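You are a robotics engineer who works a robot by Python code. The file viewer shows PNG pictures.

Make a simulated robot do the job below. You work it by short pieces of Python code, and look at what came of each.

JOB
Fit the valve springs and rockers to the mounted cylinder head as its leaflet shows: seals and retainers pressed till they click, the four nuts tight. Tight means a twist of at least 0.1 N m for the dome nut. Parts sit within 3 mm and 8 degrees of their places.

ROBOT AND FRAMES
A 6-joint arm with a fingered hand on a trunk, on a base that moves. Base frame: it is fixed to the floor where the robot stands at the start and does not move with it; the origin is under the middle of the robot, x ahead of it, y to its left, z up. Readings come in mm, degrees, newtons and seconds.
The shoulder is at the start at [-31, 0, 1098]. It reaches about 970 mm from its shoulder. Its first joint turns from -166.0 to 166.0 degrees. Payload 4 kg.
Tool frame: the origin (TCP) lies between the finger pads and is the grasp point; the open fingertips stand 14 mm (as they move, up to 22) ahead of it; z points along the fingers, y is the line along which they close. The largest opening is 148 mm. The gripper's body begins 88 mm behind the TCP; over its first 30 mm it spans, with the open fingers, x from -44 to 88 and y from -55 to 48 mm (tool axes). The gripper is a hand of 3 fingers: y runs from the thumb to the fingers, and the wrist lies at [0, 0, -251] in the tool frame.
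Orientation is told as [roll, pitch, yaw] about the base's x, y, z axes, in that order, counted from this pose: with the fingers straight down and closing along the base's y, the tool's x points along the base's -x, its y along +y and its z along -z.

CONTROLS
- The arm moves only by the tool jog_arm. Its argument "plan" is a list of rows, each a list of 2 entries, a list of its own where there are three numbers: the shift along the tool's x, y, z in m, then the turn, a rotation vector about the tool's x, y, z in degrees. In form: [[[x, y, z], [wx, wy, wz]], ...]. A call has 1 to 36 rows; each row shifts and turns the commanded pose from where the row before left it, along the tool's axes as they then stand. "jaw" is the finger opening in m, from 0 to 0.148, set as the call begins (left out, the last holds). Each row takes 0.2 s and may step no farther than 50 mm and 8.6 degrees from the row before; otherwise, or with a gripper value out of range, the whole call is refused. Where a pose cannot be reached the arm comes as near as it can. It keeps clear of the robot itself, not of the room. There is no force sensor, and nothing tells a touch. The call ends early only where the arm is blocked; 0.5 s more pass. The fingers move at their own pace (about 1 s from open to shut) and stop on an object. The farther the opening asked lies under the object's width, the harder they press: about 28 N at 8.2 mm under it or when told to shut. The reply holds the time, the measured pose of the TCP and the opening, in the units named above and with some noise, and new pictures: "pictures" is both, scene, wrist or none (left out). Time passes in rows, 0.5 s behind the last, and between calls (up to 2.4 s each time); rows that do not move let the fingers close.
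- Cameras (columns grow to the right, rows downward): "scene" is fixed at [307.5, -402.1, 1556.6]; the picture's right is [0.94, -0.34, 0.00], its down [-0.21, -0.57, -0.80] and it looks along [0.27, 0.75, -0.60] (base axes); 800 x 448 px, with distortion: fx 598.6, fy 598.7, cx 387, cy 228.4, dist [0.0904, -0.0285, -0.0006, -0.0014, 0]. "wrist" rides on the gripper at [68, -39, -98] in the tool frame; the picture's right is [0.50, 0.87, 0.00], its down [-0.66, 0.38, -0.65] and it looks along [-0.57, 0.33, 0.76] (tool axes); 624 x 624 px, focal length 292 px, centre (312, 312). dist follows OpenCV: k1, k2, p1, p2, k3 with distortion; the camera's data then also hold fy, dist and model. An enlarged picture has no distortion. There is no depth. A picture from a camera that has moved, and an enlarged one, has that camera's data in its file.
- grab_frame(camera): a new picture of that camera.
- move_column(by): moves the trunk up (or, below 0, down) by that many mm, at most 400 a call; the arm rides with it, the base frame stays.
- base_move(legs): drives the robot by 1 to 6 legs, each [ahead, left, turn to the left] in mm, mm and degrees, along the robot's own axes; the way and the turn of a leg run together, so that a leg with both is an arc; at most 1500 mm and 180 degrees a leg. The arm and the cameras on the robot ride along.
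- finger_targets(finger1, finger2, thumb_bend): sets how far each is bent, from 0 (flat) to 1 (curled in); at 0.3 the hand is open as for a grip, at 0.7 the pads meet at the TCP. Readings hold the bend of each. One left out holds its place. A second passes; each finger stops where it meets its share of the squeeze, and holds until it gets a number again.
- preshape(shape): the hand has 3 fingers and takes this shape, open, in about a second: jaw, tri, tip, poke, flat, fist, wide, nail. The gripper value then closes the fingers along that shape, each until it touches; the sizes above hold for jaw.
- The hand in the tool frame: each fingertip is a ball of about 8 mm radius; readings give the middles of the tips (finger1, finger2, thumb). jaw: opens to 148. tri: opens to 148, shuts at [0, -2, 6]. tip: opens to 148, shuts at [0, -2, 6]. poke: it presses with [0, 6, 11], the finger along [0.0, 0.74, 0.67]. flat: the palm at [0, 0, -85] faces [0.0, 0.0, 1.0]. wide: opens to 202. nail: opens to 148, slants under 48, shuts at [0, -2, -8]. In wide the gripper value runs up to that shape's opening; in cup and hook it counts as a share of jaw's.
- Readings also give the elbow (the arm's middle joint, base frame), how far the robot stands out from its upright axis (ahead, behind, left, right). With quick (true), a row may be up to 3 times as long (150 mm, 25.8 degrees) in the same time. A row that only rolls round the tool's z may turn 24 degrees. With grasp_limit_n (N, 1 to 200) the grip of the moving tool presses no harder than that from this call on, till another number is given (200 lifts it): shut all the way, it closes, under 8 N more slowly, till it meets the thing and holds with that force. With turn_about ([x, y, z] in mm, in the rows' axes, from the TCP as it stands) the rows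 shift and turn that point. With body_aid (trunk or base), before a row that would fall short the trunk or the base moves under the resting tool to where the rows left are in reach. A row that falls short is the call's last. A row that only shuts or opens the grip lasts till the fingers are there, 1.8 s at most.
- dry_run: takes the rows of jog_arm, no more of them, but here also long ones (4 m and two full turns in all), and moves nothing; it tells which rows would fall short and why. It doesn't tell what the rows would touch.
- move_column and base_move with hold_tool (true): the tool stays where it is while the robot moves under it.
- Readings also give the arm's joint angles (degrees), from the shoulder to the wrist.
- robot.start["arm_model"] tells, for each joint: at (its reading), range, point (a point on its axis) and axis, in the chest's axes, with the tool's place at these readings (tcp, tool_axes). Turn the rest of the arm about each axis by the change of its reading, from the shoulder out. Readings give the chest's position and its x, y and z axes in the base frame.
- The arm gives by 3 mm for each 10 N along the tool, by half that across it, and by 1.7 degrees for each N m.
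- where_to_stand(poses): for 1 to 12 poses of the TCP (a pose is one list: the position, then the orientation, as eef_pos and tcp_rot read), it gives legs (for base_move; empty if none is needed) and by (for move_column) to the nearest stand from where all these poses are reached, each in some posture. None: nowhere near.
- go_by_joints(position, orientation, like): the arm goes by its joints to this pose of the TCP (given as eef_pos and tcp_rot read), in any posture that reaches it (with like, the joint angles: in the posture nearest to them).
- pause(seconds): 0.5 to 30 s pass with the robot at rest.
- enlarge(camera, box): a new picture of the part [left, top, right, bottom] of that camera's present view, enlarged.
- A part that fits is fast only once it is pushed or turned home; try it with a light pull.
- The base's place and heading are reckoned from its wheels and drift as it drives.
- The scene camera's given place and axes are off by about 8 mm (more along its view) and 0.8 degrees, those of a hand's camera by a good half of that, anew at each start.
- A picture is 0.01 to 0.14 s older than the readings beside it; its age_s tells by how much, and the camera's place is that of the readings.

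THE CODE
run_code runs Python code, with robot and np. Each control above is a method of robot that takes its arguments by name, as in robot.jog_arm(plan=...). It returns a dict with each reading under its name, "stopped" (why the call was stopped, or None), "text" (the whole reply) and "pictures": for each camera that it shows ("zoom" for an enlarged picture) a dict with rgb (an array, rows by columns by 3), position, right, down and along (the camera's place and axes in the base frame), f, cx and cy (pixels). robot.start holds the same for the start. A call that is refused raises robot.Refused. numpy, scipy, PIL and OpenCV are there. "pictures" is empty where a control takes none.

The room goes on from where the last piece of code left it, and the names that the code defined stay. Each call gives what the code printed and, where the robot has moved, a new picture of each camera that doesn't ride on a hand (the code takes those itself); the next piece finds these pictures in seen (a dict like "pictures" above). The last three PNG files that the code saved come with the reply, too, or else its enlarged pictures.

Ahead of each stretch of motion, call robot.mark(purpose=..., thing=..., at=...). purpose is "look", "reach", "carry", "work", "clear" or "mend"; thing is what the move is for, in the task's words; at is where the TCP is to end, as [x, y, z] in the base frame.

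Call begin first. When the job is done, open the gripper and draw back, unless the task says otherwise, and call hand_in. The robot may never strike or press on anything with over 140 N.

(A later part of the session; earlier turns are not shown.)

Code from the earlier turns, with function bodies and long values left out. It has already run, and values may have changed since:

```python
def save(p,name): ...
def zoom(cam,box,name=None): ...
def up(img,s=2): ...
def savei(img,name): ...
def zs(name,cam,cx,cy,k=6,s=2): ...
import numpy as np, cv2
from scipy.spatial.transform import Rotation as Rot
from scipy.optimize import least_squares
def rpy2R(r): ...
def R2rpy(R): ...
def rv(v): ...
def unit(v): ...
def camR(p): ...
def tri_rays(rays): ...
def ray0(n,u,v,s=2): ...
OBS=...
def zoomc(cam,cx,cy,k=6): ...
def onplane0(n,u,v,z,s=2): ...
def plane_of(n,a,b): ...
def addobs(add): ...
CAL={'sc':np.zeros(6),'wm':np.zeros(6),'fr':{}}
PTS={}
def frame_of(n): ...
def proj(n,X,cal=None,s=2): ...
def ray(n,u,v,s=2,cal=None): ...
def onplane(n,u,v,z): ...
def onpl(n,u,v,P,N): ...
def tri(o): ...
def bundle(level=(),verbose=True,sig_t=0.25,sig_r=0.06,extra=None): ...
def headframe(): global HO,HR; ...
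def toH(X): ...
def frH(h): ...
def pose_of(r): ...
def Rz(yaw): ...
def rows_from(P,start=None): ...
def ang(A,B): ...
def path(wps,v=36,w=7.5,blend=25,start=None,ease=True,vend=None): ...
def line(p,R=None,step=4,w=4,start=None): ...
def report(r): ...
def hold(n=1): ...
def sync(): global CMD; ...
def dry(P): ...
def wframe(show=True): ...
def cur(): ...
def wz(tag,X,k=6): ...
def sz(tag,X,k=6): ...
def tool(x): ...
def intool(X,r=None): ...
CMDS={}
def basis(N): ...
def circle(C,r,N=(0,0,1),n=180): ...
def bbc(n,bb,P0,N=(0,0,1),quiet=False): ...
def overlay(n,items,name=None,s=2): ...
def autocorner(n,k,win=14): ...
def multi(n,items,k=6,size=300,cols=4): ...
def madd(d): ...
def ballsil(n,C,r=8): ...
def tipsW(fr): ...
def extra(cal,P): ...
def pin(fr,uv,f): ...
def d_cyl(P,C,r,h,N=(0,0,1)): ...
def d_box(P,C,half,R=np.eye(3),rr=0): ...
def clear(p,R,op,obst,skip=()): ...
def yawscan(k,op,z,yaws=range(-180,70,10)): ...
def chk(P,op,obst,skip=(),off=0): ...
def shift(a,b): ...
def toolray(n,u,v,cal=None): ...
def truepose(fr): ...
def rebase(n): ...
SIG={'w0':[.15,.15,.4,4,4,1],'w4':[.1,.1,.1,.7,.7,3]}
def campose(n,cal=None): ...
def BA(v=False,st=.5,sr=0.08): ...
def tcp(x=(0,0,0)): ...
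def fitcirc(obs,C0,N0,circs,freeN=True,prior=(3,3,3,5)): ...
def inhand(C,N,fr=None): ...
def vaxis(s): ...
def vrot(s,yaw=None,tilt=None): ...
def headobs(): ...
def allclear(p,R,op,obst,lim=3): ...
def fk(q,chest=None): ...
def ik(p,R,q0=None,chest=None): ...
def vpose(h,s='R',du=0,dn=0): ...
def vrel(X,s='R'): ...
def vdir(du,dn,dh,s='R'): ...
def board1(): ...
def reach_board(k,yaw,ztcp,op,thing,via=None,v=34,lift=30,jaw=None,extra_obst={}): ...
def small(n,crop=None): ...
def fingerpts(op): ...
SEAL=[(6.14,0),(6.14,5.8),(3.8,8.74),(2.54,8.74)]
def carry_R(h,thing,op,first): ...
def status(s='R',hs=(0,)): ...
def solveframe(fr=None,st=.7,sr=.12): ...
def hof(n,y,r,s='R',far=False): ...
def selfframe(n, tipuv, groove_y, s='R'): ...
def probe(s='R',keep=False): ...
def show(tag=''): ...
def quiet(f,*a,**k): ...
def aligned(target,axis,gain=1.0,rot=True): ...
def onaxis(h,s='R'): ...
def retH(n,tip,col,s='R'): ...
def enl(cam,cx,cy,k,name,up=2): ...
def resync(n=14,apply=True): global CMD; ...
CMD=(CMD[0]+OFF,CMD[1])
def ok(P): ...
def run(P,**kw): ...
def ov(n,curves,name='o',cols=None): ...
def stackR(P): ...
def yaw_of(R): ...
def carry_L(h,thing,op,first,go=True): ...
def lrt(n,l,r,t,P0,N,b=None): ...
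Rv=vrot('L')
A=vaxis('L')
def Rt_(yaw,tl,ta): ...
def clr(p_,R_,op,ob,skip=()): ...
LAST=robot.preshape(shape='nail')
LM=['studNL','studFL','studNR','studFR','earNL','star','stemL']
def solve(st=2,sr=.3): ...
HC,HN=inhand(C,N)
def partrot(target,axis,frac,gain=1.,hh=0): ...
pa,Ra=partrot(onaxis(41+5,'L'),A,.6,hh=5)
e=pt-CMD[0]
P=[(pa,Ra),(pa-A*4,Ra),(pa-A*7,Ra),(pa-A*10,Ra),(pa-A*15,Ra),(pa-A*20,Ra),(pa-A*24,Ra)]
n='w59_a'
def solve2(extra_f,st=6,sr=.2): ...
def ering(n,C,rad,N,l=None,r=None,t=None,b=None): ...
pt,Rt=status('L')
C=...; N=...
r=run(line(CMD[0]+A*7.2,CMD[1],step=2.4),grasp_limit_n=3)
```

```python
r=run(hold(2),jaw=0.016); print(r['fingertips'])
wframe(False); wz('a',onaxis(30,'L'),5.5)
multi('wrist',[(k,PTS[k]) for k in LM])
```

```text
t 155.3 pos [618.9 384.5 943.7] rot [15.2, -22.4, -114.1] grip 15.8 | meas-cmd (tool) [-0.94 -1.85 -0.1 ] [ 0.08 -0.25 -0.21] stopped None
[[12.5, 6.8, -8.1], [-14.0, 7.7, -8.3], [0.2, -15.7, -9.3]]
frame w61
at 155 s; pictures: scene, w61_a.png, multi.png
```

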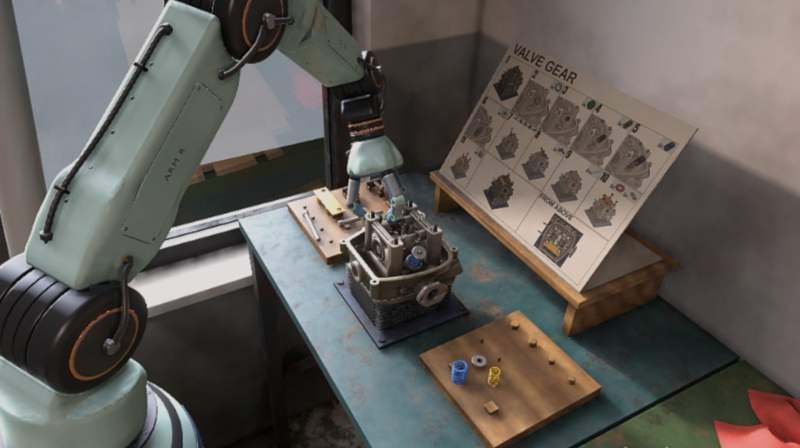

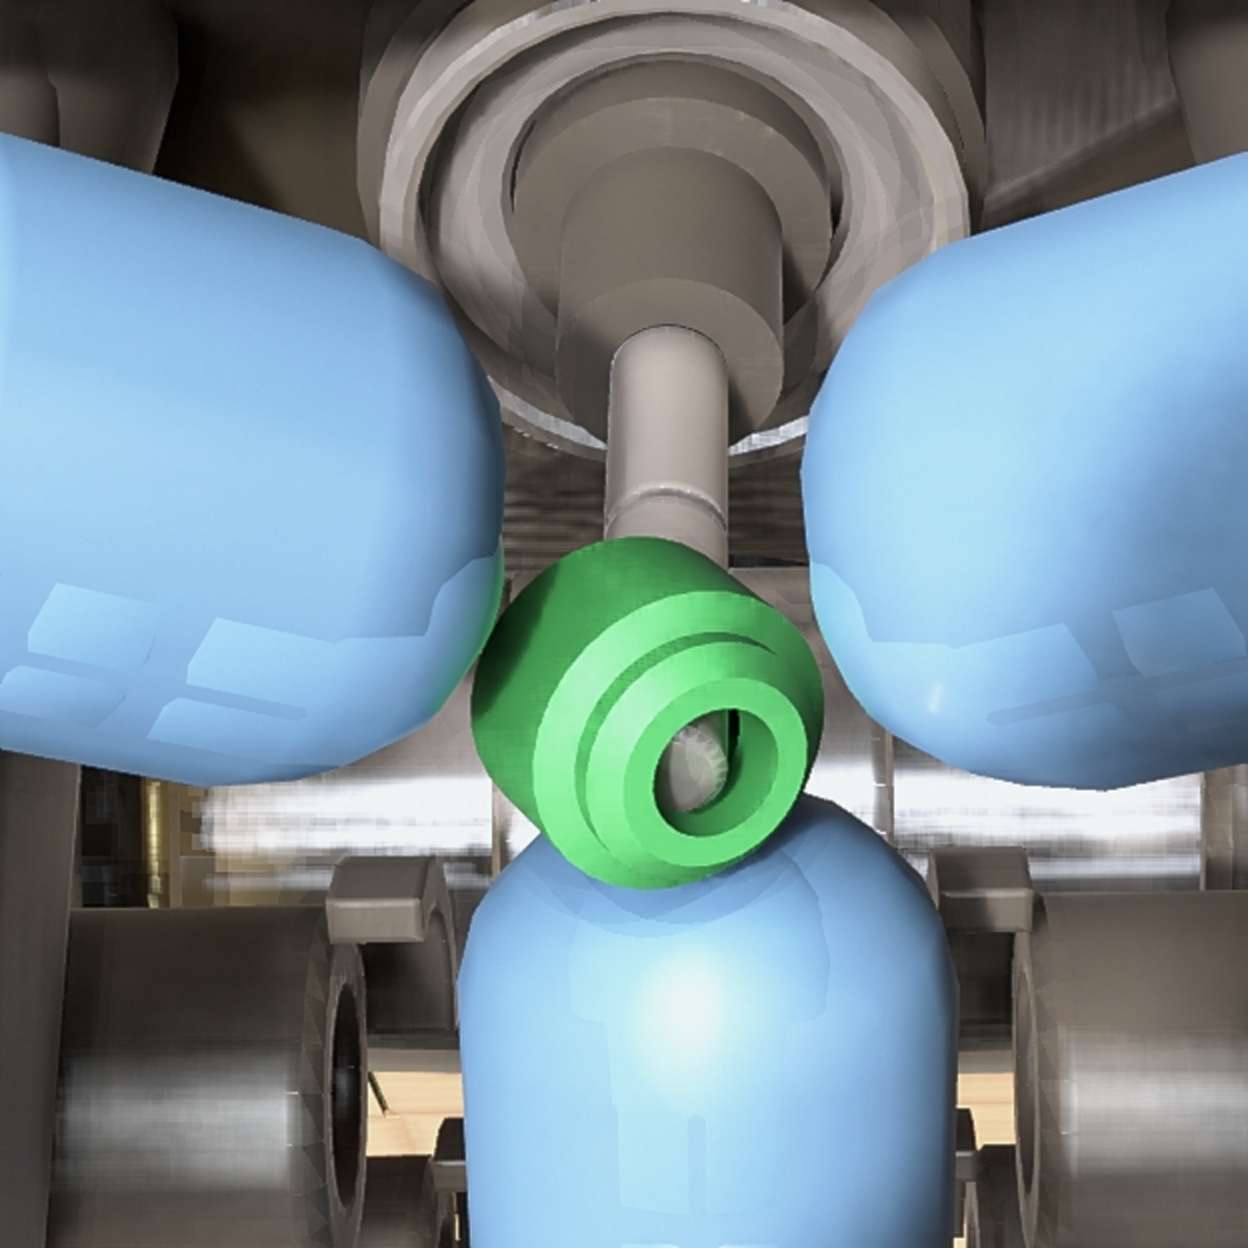

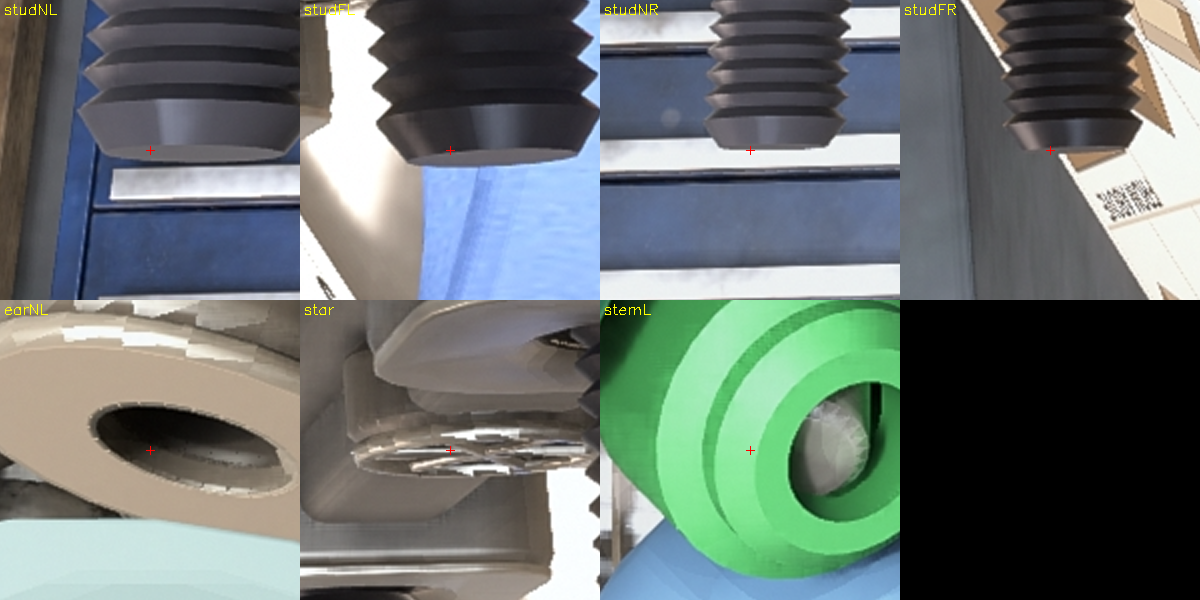

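```python
madd({'studNL':(193,154),'studFL':(491,157),'studNR':(775,147),'studFR':(1072,149),'star':(489,452),'earNL':(193,449)})
n='w61_a'
solve2(lambda:ering(n,PTS['guideL'],4.87,A,555,783,278)+ering(n,PTS['stepL'],7.08,A,513,831,97),st=3)
pt,Rt=status('L')
C,N=fitcirc([(n,0,(635,537)),(n,0,(560,557)),(n,0,(495,628)),(n,0,(472,705)),(n,0,(492,780)),(n,1,(720,591)),(n,1,(610,630)),(n,1,(533,770)),(n,1,(560,850)),(n,1,(650,888)),(n,1,(823,705)),(n,2,(735,679)),(n,2,(650,724)),(n,2,(624,795)),(n,2,(700,865)),(n,2,(807,752)),(n,3,(730,708)),(n,3,(654,790)),(n,3,(703,836)),(n,3,(778,756))],C,N,SEAL,prior=(3,3,1.5,15))
print('seal bottom',vrel(C,'L'),'top',vrel(C+N*8.74,'L'),'axis',vrel(PTS['padL']+N,'L'),'tcp',vrel(pt,'L'))
for t in np.array(LAST['fingertips']): print(vrel(pt+Rt@t,'L'))
print(vrel(PTS['padL']-Rt[:,2],'L'))
ov(n,[circle(C+N*h,r_,N) for r_,h in SEAL]+[circle(PTS['stemL'],1.8,A)])
```

```text
w61 [-0.2   0.08  0.04 -1.52 -0.12 -0.59] res [ 1. -0.  0. -1.  3.  1.  1. -0. -2. -0. -7.  0.  0.  0. -2.  2. -1.  5.]
true-cmd [-1.55 -0.04 -0.23] [-0.02 -0.2  -0.09] stem [-0.11  0.08 38.27]
 part at 0 [ 0.12 -0.26 23.99]
res px [-1.  2. -1. -1.  1.  0. -3.  0.  0.  0. -0. -0.  0.  1. -0.  0.  2.  2.  1.  1.] sd [0.15 0.14 0.24 0.37 0.35]
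seal bottom [-2.04  2.4  30.56] top [ 1.99  0.23 38.  ] axis [ 0.46 -0.25  0.85] tcp [ 0.35 -1.09 28.32]
[12.28 -8.82 36.45]
[-0.17 14.58 37.16]
[-13.38  -9.41  36.98]
[-0.03 -0.04  1.  ]
at 155 s; pictures: o.png
```

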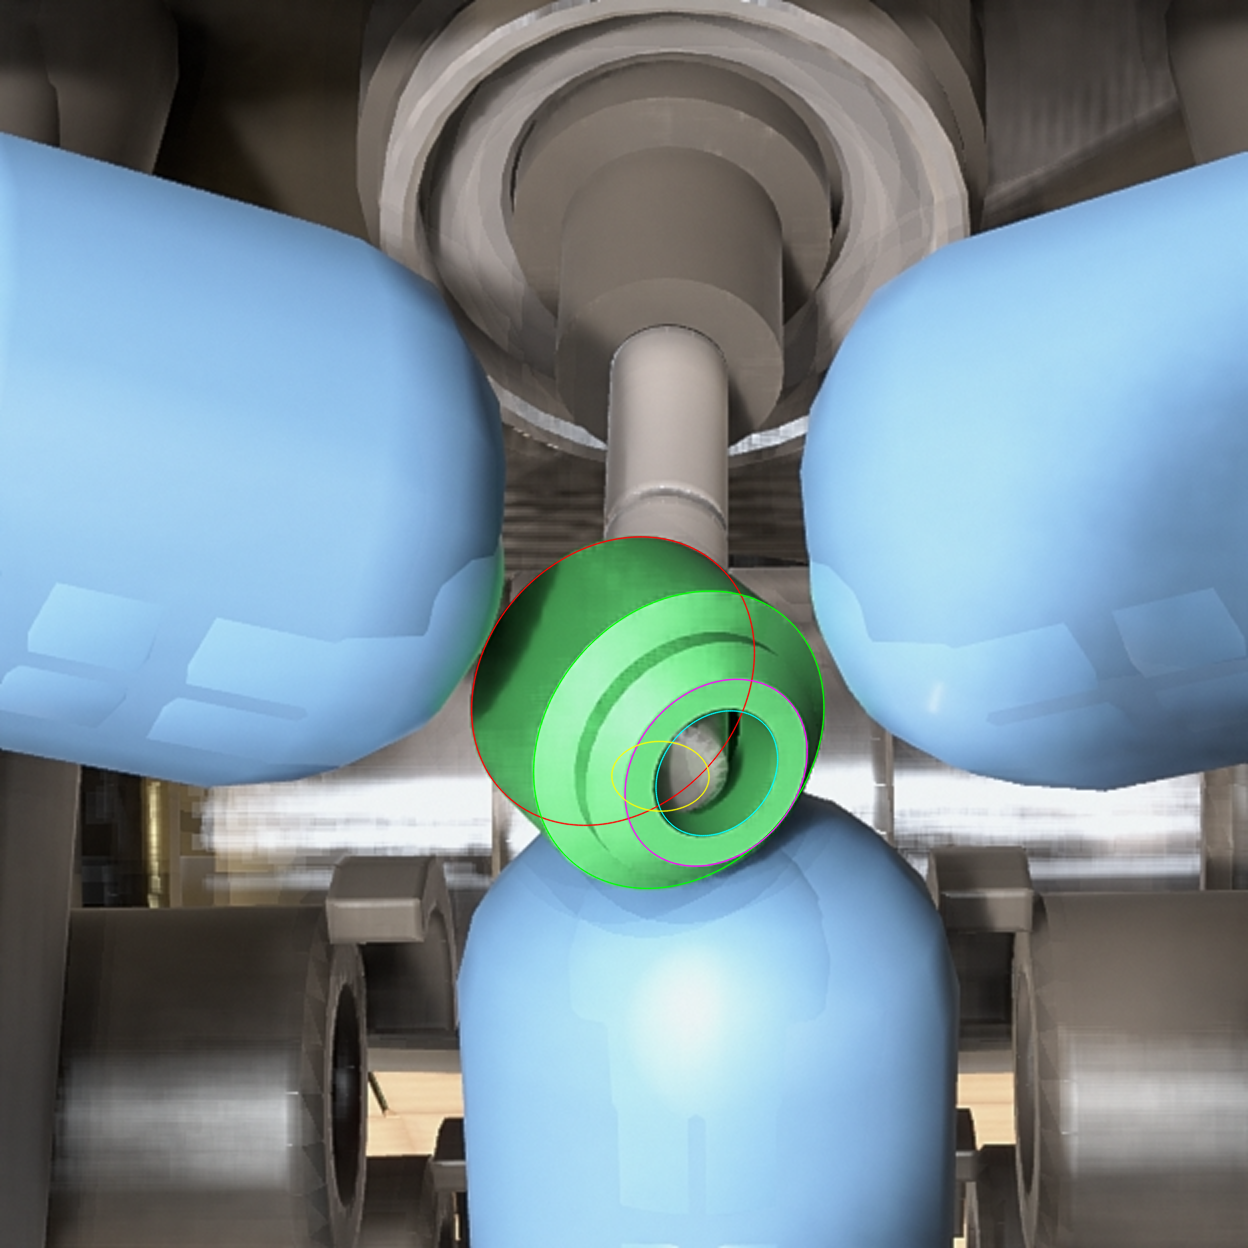

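```python
e=pt-CMD[0]; tg=PTS['padL']+vdir(.3,-.5,34.3,'L')-e
P=line(tg,Rv,step=3,w=2)
r=run(P); wframe(False); wz('a',onaxis(32,'L'),5.5)
```

```text
t 156.3 pos [621.  387.4 949.1] rot [13.2, -21.3, -113.9] grip 15.9 | meas-cmd (tool) [ 0.91  0.04 -0.04] [-0.24  0.03 -0.12] stopped None
frame w62
at 156 s; pictures: scene, w62_a.png
```

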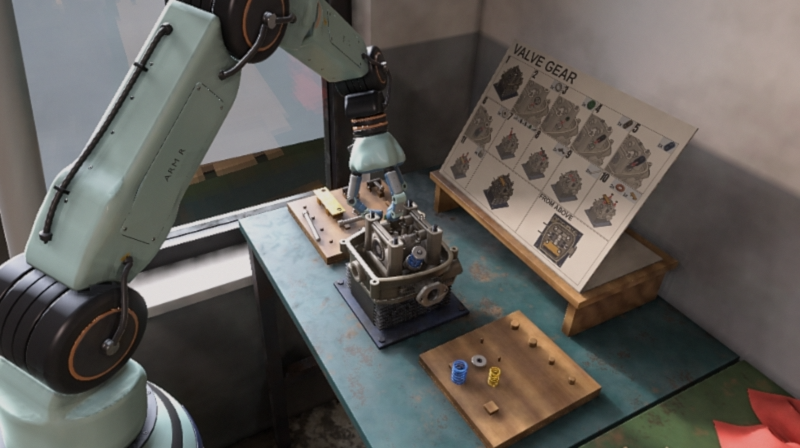

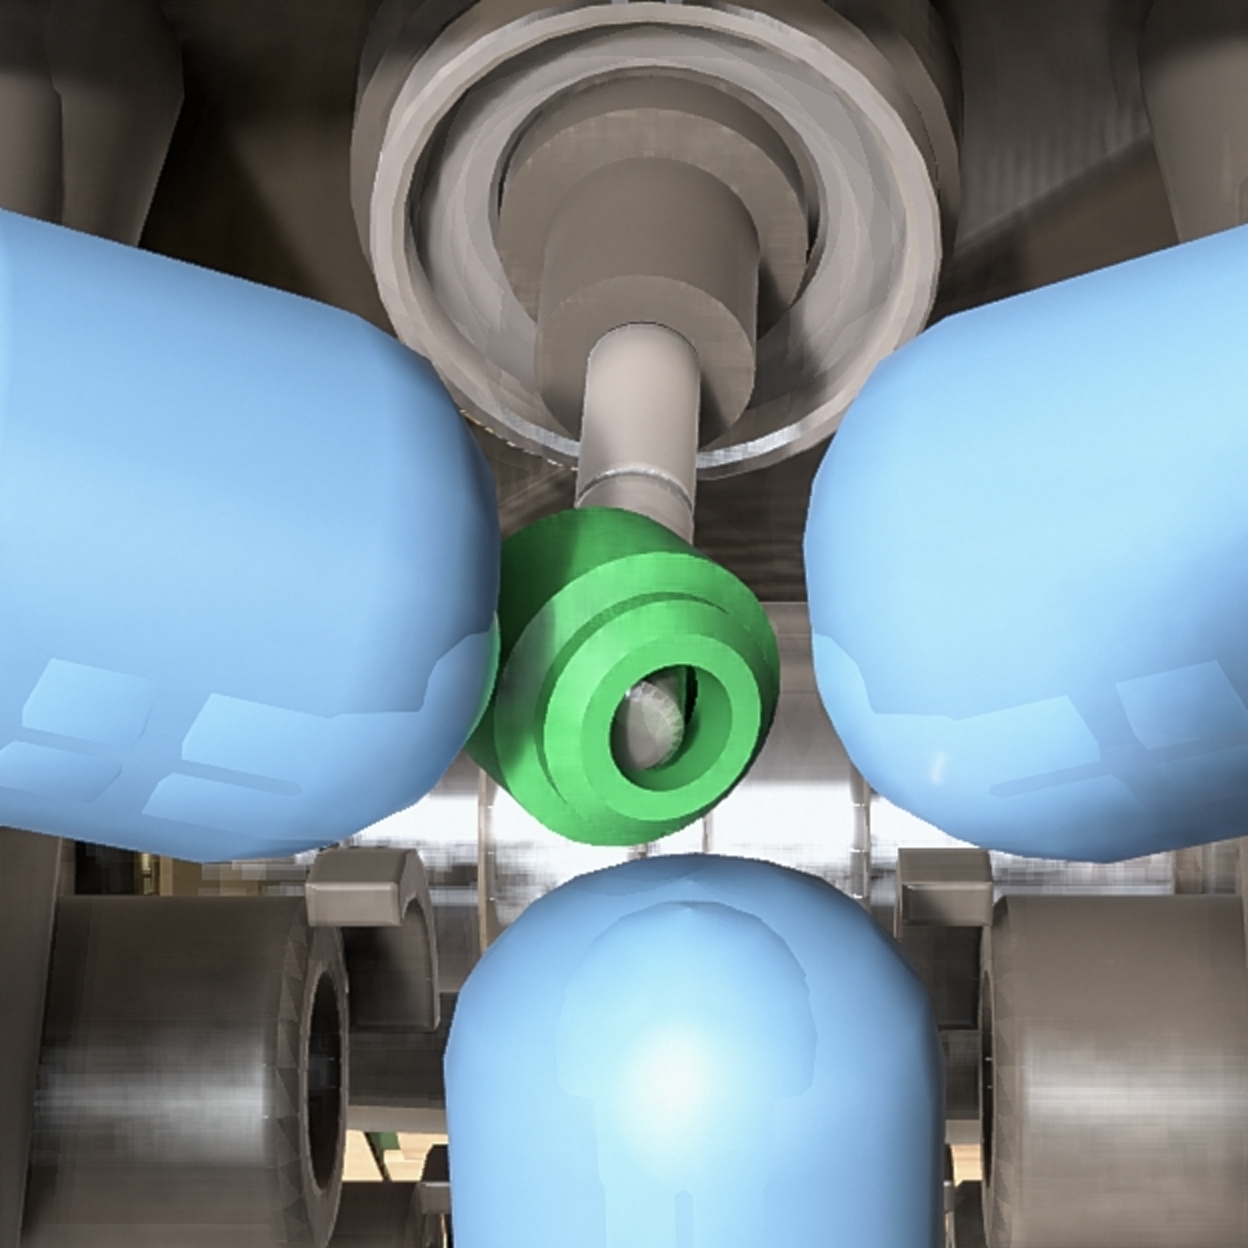

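```python
n='w62_a'
def quick(n,guide,step,st=2,sr=.15,tip=None):
    fr=cur(); sg=np.array([sr]*3+[st,.8,st])
    ex=lambda:(ering(n,PTS['guideL'],4.87,A,*guide) if guide else [])+(ering(n,PTS['stepL'],7.08,A,*step) if step else [])+(list(proj(n,PTS['stemL'])-tip) if tip is not None else [])
    B=np.array([vdir(1,0,0,'L'),vdir(0,1,0,'L'),A]).T
    def f(x):
        CAL['fr'][fr]=np.r_[x[:3],B@x[3:]]; return np.r_[np.array(ex())/2,x/sg]
    s=least_squares(f,np.zeros(6)); f(s.x); print(fr,s.x,(s.fun[:-6]*2).round(0)); pt,Rt=truepose(fr); print('tcp',vrel(pt,'L')); return pt,Rt
pt,Rt=quick(n,(535,757,275),(498,807,108))
d=vrel(pt,'L'); mv=vdir((0.5-d[0])*.7,0,0,'L')
r=run([(CMD[0]+mv,CMD[1])]*2,jaw=0.0,grasp_limit_n=3); print(r['fingertips']); wframe(False); wz('a',onaxis(32,'L'),5.5)
```

```text
w62 [-0.08 -0.07  0.03 -0.2   0.57 -1.6 ] [-2. -1. -3.  2.  1.  3.]
tcp [ 1.75  0.25 33.03]
t 157.3 pos [618.4 385.3 949.4] rot [13.2, -21.3, -113.9] grip 7.5 | meas-cmd (tool) [-1.54 -0.87  0.4 ] [-0.24  0.03 -0.12] stopped None
[[9.5, 5.6, -7.7], [-10.3, 5.8, -8.1], [-0.5, -11.5, -8.5]]
frame w63
at 157 s; pictures: scene, w63_a.png
```

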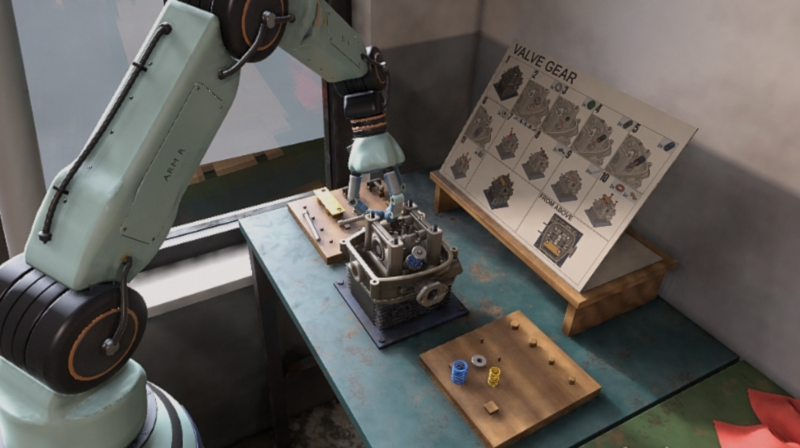

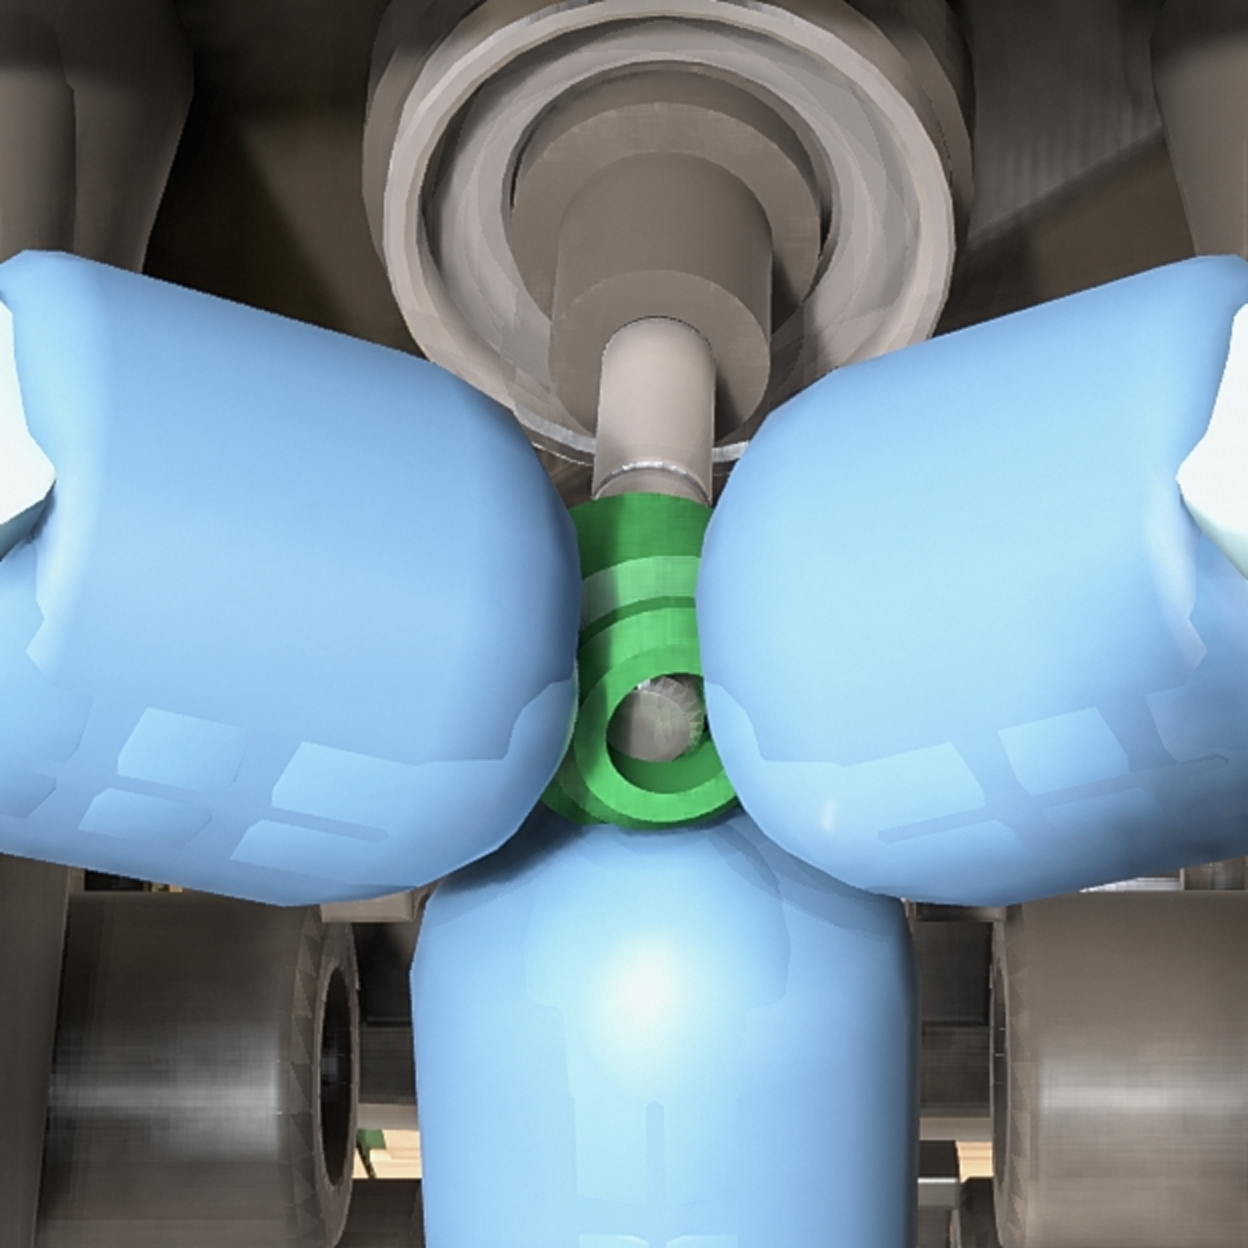

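```python
n='w63_a'
pt,Rt=quick(n,(550,771,269),(511,821,102))
C,N=fitcirc([(n,0,(640,492)),(n,0,(575,506)),(n,0,(706,506)),(n,1,(680,556)),(n,1,(585,577)),(n,2,(680,645)),(n,2,(600,681)),(n,2,(576,745)),(n,2,(600,800)),(n,2,(660,822)),(n,2,(730,803)),(n,3,(680,673)),(n,3,(630,693)),(n,3,(607,740)),(n,3,(630,781)),(n,3,(670,793)),(n,3,(720,773))],onaxis(31.5,'L'),unit(A+vdir(.15,-.1,0,'L')),SEAL,prior=(3,3,1.5,15))
HC,HN=inhand(C,N)
def sealinfo(C,N): print('seal bottom',vrel(C,'L'),'lip',vrel(C+N*6.5,'L'),'top',vrel(C+N*8.74,'L'),'axis',vrel(PTS['padL']+N,'L'))
sealinfo(C,N)
ov(n,[circle(C+N*h,r_,N) for r_,h in SEAL]+[circle(PTS['stemL'],1.8,A)])
```

```text
w63 [-0.09 -0.05  0.01 -0.88  0.76 -1.48] [-2. -0. -3.  2.  0.  3.]
tcp [ 0.15  0.46 33.17]
res px [ 0.  1. -1. -2.  0. -1.  0. -1.  0. -1.  1.  1.  1.  1. -1. -1.  0.] sd [0.21 0.14 0.36 0.43 0.8 ]
in hand [-1.47 -0.07  2.82] axis [ 0.28  0.1  -0.95] tilt 17.6
seal bottom [-0.64  1.71 30.36] lip [ 0.85  0.43 36.55] top [ 1.37 -0.01 38.69] axis [ 0.23 -0.2   0.95]
at 157 s; pictures: o.png
```

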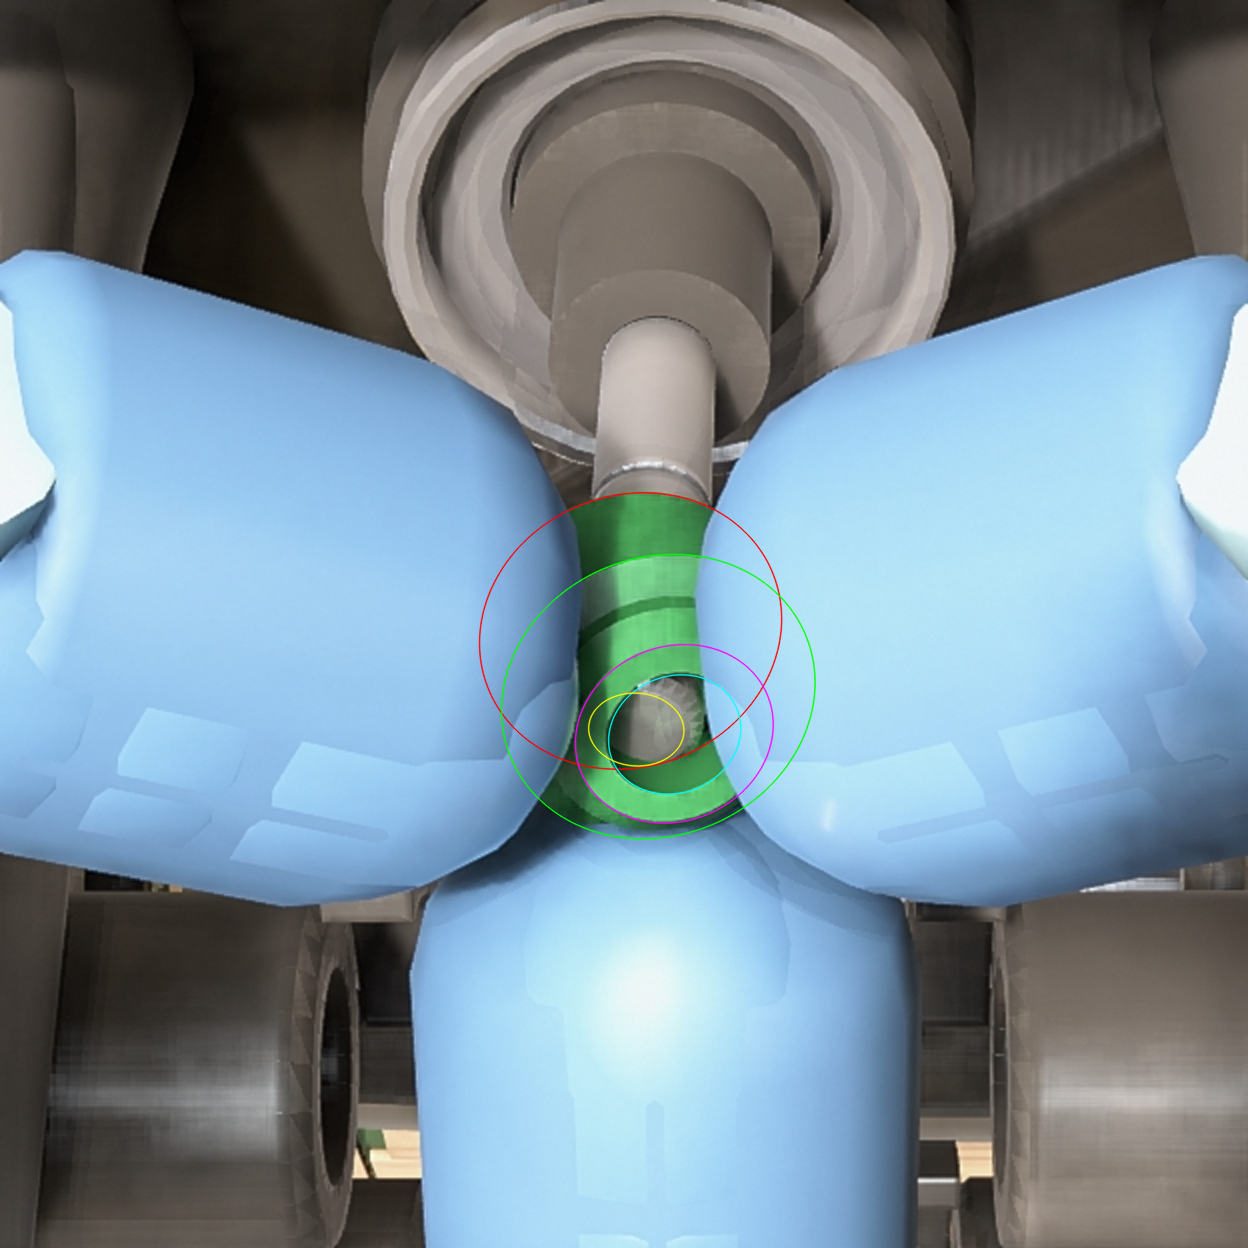

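```python
e=pt-CMD[0]
for fr_ in (.7,.85,1):
    pa,Ra=partrot(onaxis(38.27+.7,'L'),A,fr_,hh=6.5)
    for dh in (0,5): print(fr_,dh,clear(pa+e-A*dh,Ra,7.5,headobs()),clear(pa+e-A*dh,Ra,18,headobs()))
print(ik(pa,Ra))
```

```text
0.7 0 (6.7, 'bossNL:f1.0') (6.4, 'bossNL:f1.0')
0.7 5 (4.6, 'bossNL:f1.0') (4.7, 'bossNL:f1.0')
0.85 0 (6.0, 'bossNL:f1.0') (5.8, 'bossNL:f1.0')
0.85 5 (4.1, 'bossNL:f1.0') (4.4, 'bossNL:f1.0')
1 0 (5.3, 'bossNL:f1.0') (5.3, 'bossNL:f1.0')
1 5 (3.7, 'bossNL:f1.0') (4.1, 'bossNL:f1.0')
(array([-38.8,  23.4,   0. , 103.7, -33.6,  45.8,  80.8]), 0.0)
at 157 s; pictures: none, as the robot has not moved
```

```python
def about(p1,R1,X,n,start=None):
    p0_,R0_=start or CMD; a=p0_+R0_@X; b=p1+R1@X; w=Rot.from_matrix(R1@R0_.T).as_rotvec(); out=[]
    for i in range(1,n+1):
        t=i/n; Rr=Rot.from_rotvec(w*t).as_matrix()@R0_; out.append((a+(b-a)*t-Rr@X,Rr))
    return out
pa,Ra=partrot(onaxis(38.27+1.2,'L'),A,.95,hh=6.5)
P=[(CMD[0]+A*2.2,CMD[1])]; P+=about(pa,Ra,HC+HN*6.5,4,start=P[-1])
r=run(P,grasp_limit_n=5); print(r['fingertips']); wframe(False); wz('a',onaxis(30,'L'),5.5)
multi('wrist',[(k,PTS[k]) for k in LM])
```

```text
t 158.8 pos [616.7 387.7 952. ] rot [17.8, -6.2, -109.9] grip 7.4 | meas-cmd (tool) [-1.7  -1.93 -0.84] [-0.2  -0.16  0.1 ] stopped None
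[[9.5, 5.6, -7.7], [-9.6, 5.7, -8.5], [-0.6, -11.3, -8.8]]
frame w64
at 159 s; pictures: scene, w64_a.png, multi.png
```

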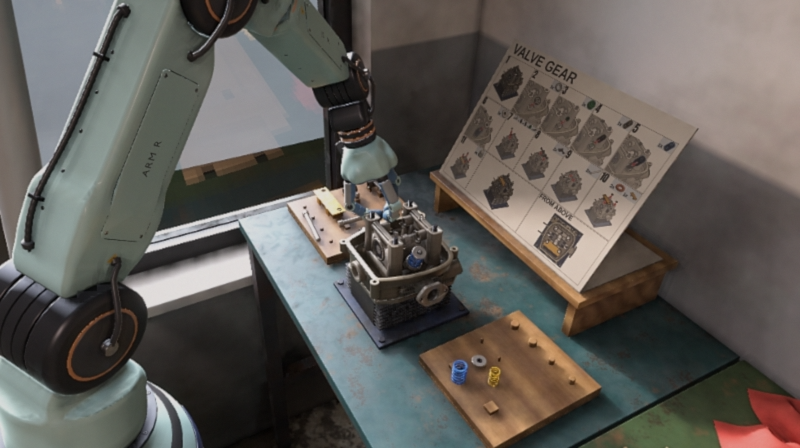

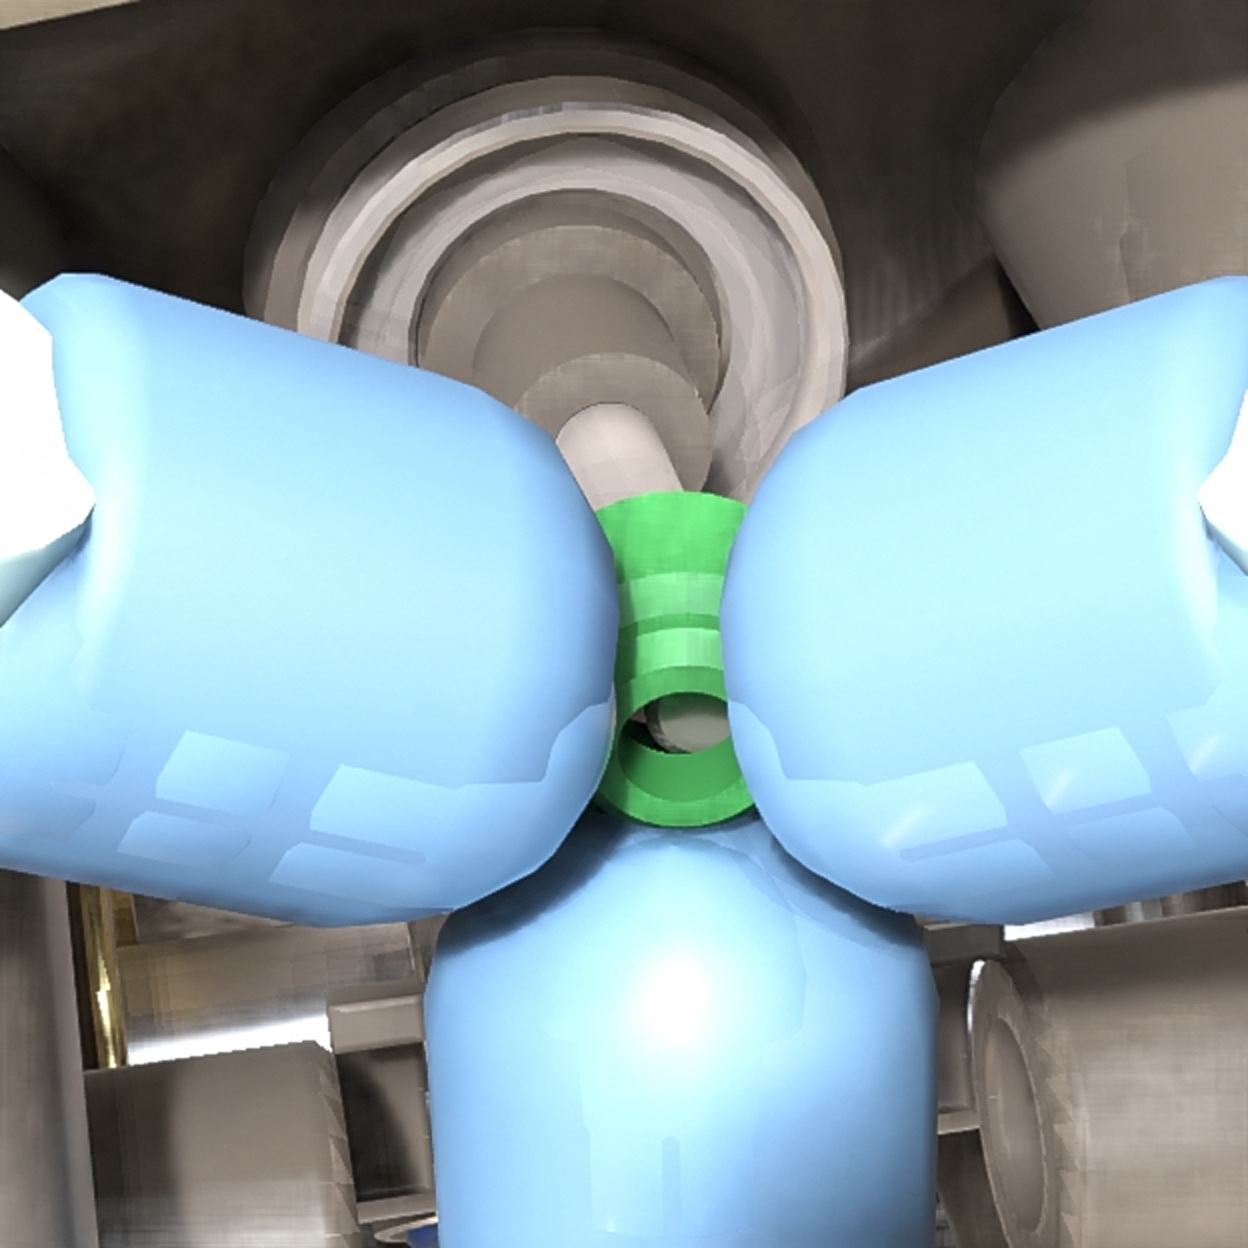

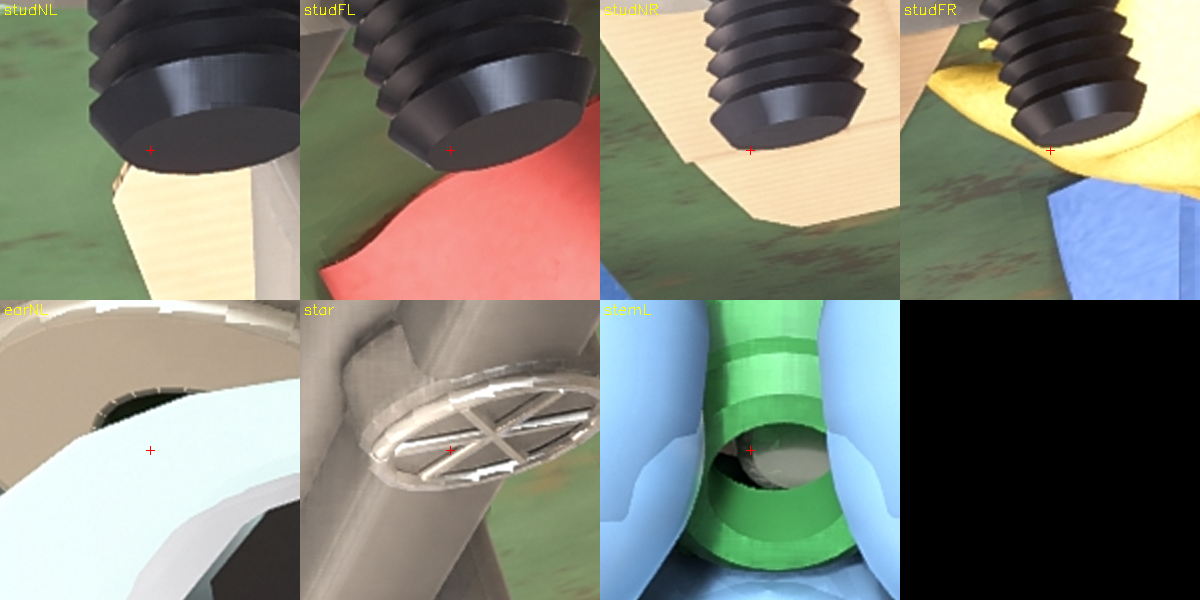

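```python
madd({'studNL':(218,141),'studFL':(507,136),'studNR':(791,132),'studFR':(1088,128),'star':(490,432)})
n='w64_a'
solve2(lambda:ering(n,PTS['guideL'],4.87,A,None,712,353)+ering(n,PTS['stepL'],7.08,A,None,721,225),st=3)
pt,Rt=truepose(cur()); print('true-cmd',vrel(PTS['padL']+pt-CMD[0],'L'))
C,N=fitcirc([(n,0,(680,491)),(n,0,(600,509)),(n,0,(745,503)),(n,1,(690,572)),(n,1,(620,584)),(n,2,(690,665)),(n,2,(618,693)),(n,2,(596,790)),(n,2,(630,816)),(n,2,(680,826)),(n,2,(750,805)),(n,3,(688,692)),(n,3,(635,715)),(n,3,(618,752)),(n,3,(640,790)),(n,3,(680,801)),(n,3,(735,782))],pt+Rt@np.array([-.9,0,3.]),-Rt[:,2],SEAL,prior=(3,3,1,15))
HC,HN=inhand(C,N); sealinfo(C,N)
ov(n,[circle(C+N*h,r_,N) for r_,h in SEAL]+[circle(PTS['stemL'],1.8,A)])
```

```text
w64 [-0.38 -0.25 -0.01 -2.25 -0.3  -0.95] res [ 1. -0. -0. -0. -3.  1. -1. -0.  3.  1.  1. -3. -1.  2.]
true-cmd [-2.04  0.39 -0.37]
res px [-0. -2.  1. -1. -1.  2. -2.  2. -0. -2. -0.  2. -0.  1.  1. -1.  0.] sd [0.23 0.13 0.3  0.47 0.9 ]
in hand [-0.96  0.2   4.31] axis [ 0.11  0.06 -0.99] tilt 6.9
seal bottom [-0.61 -0.94 32.69] lip [-1.41 -0.17 39.09] top [-1.68  0.09 41.3 ] axis [-0.12  0.12  0.99]
at 159 s; pictures: o.png
```

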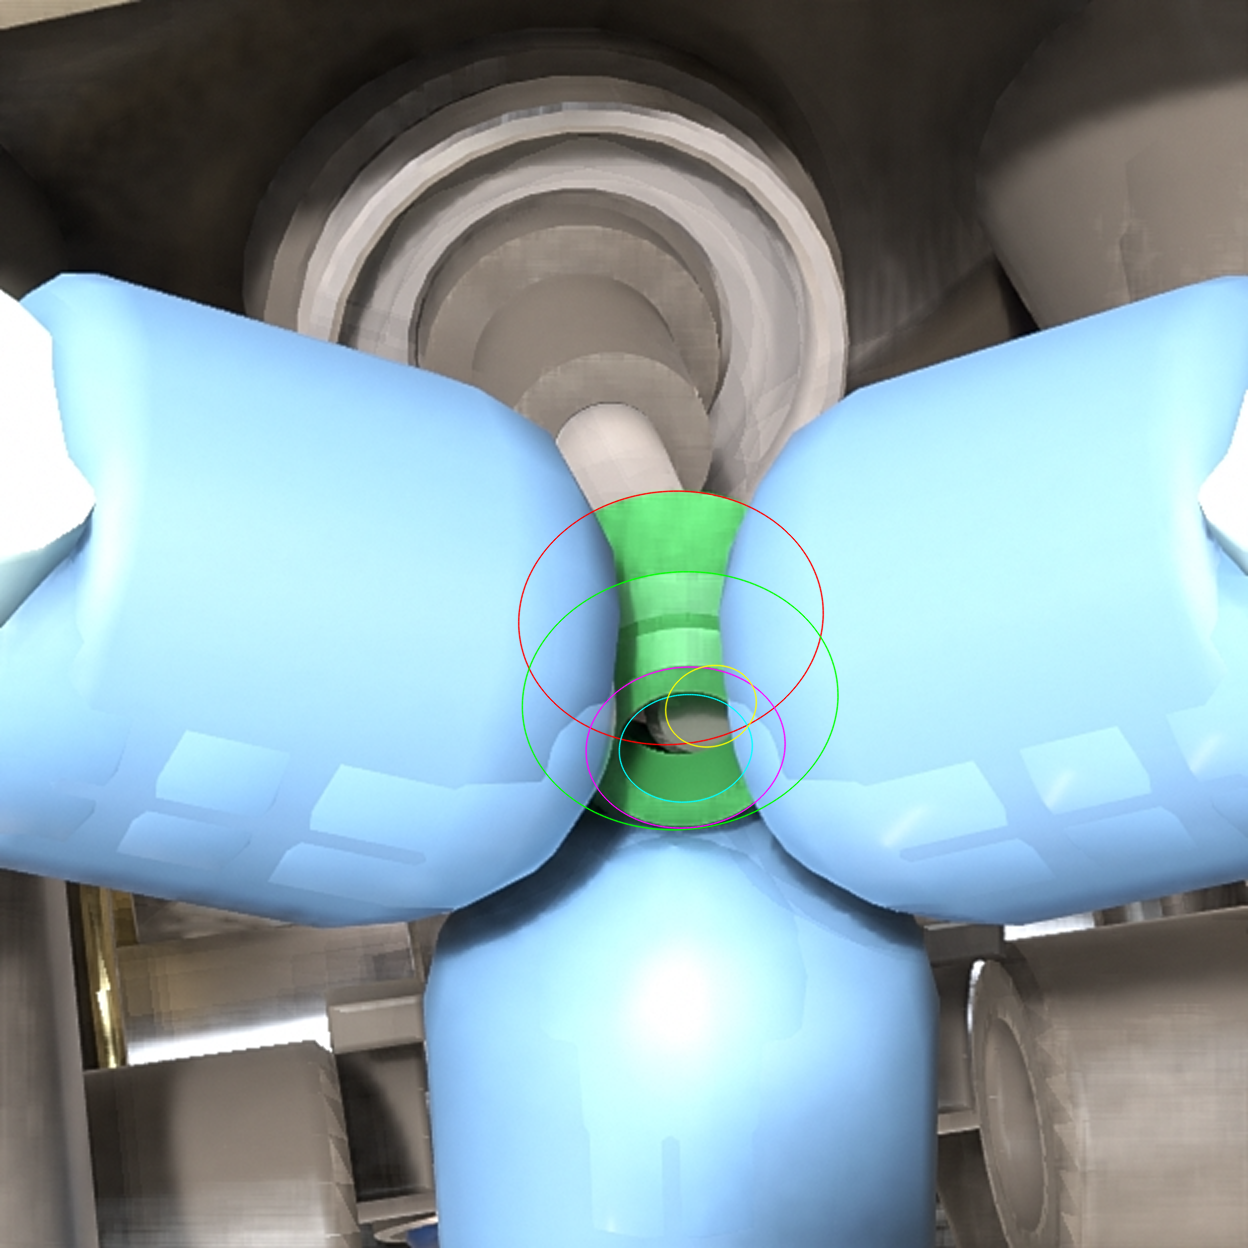

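```python
pa,Ra=partrot(onaxis(38.27+.9,'L'),A,1.15,hh=6.5,gain=.6)
r=run(about(pa,Ra,HC+HN*6.5,3)); print(r['fingertips']); wframe(False); wz('a',onaxis(30,'L'),5.5)
multi('wrist',[(k,PTS[k]) for k in LM])
```

```text
t 159.8 pos [617.2 387.6 950.6] rot [14.7, -16.5, -112.6] grip 7.0 | meas-cmd (tool) [-0.8  -2.32  0.85] [ 0.26  0.04 -0.06] stopped None
[[9.0, 6.2, -8.8], [-10.3, 5.9, -7.9], [-0.6, -11.3, -8.8]]
frame w65
at 160 s; pictures: scene, w65_a.png, multi.png
```

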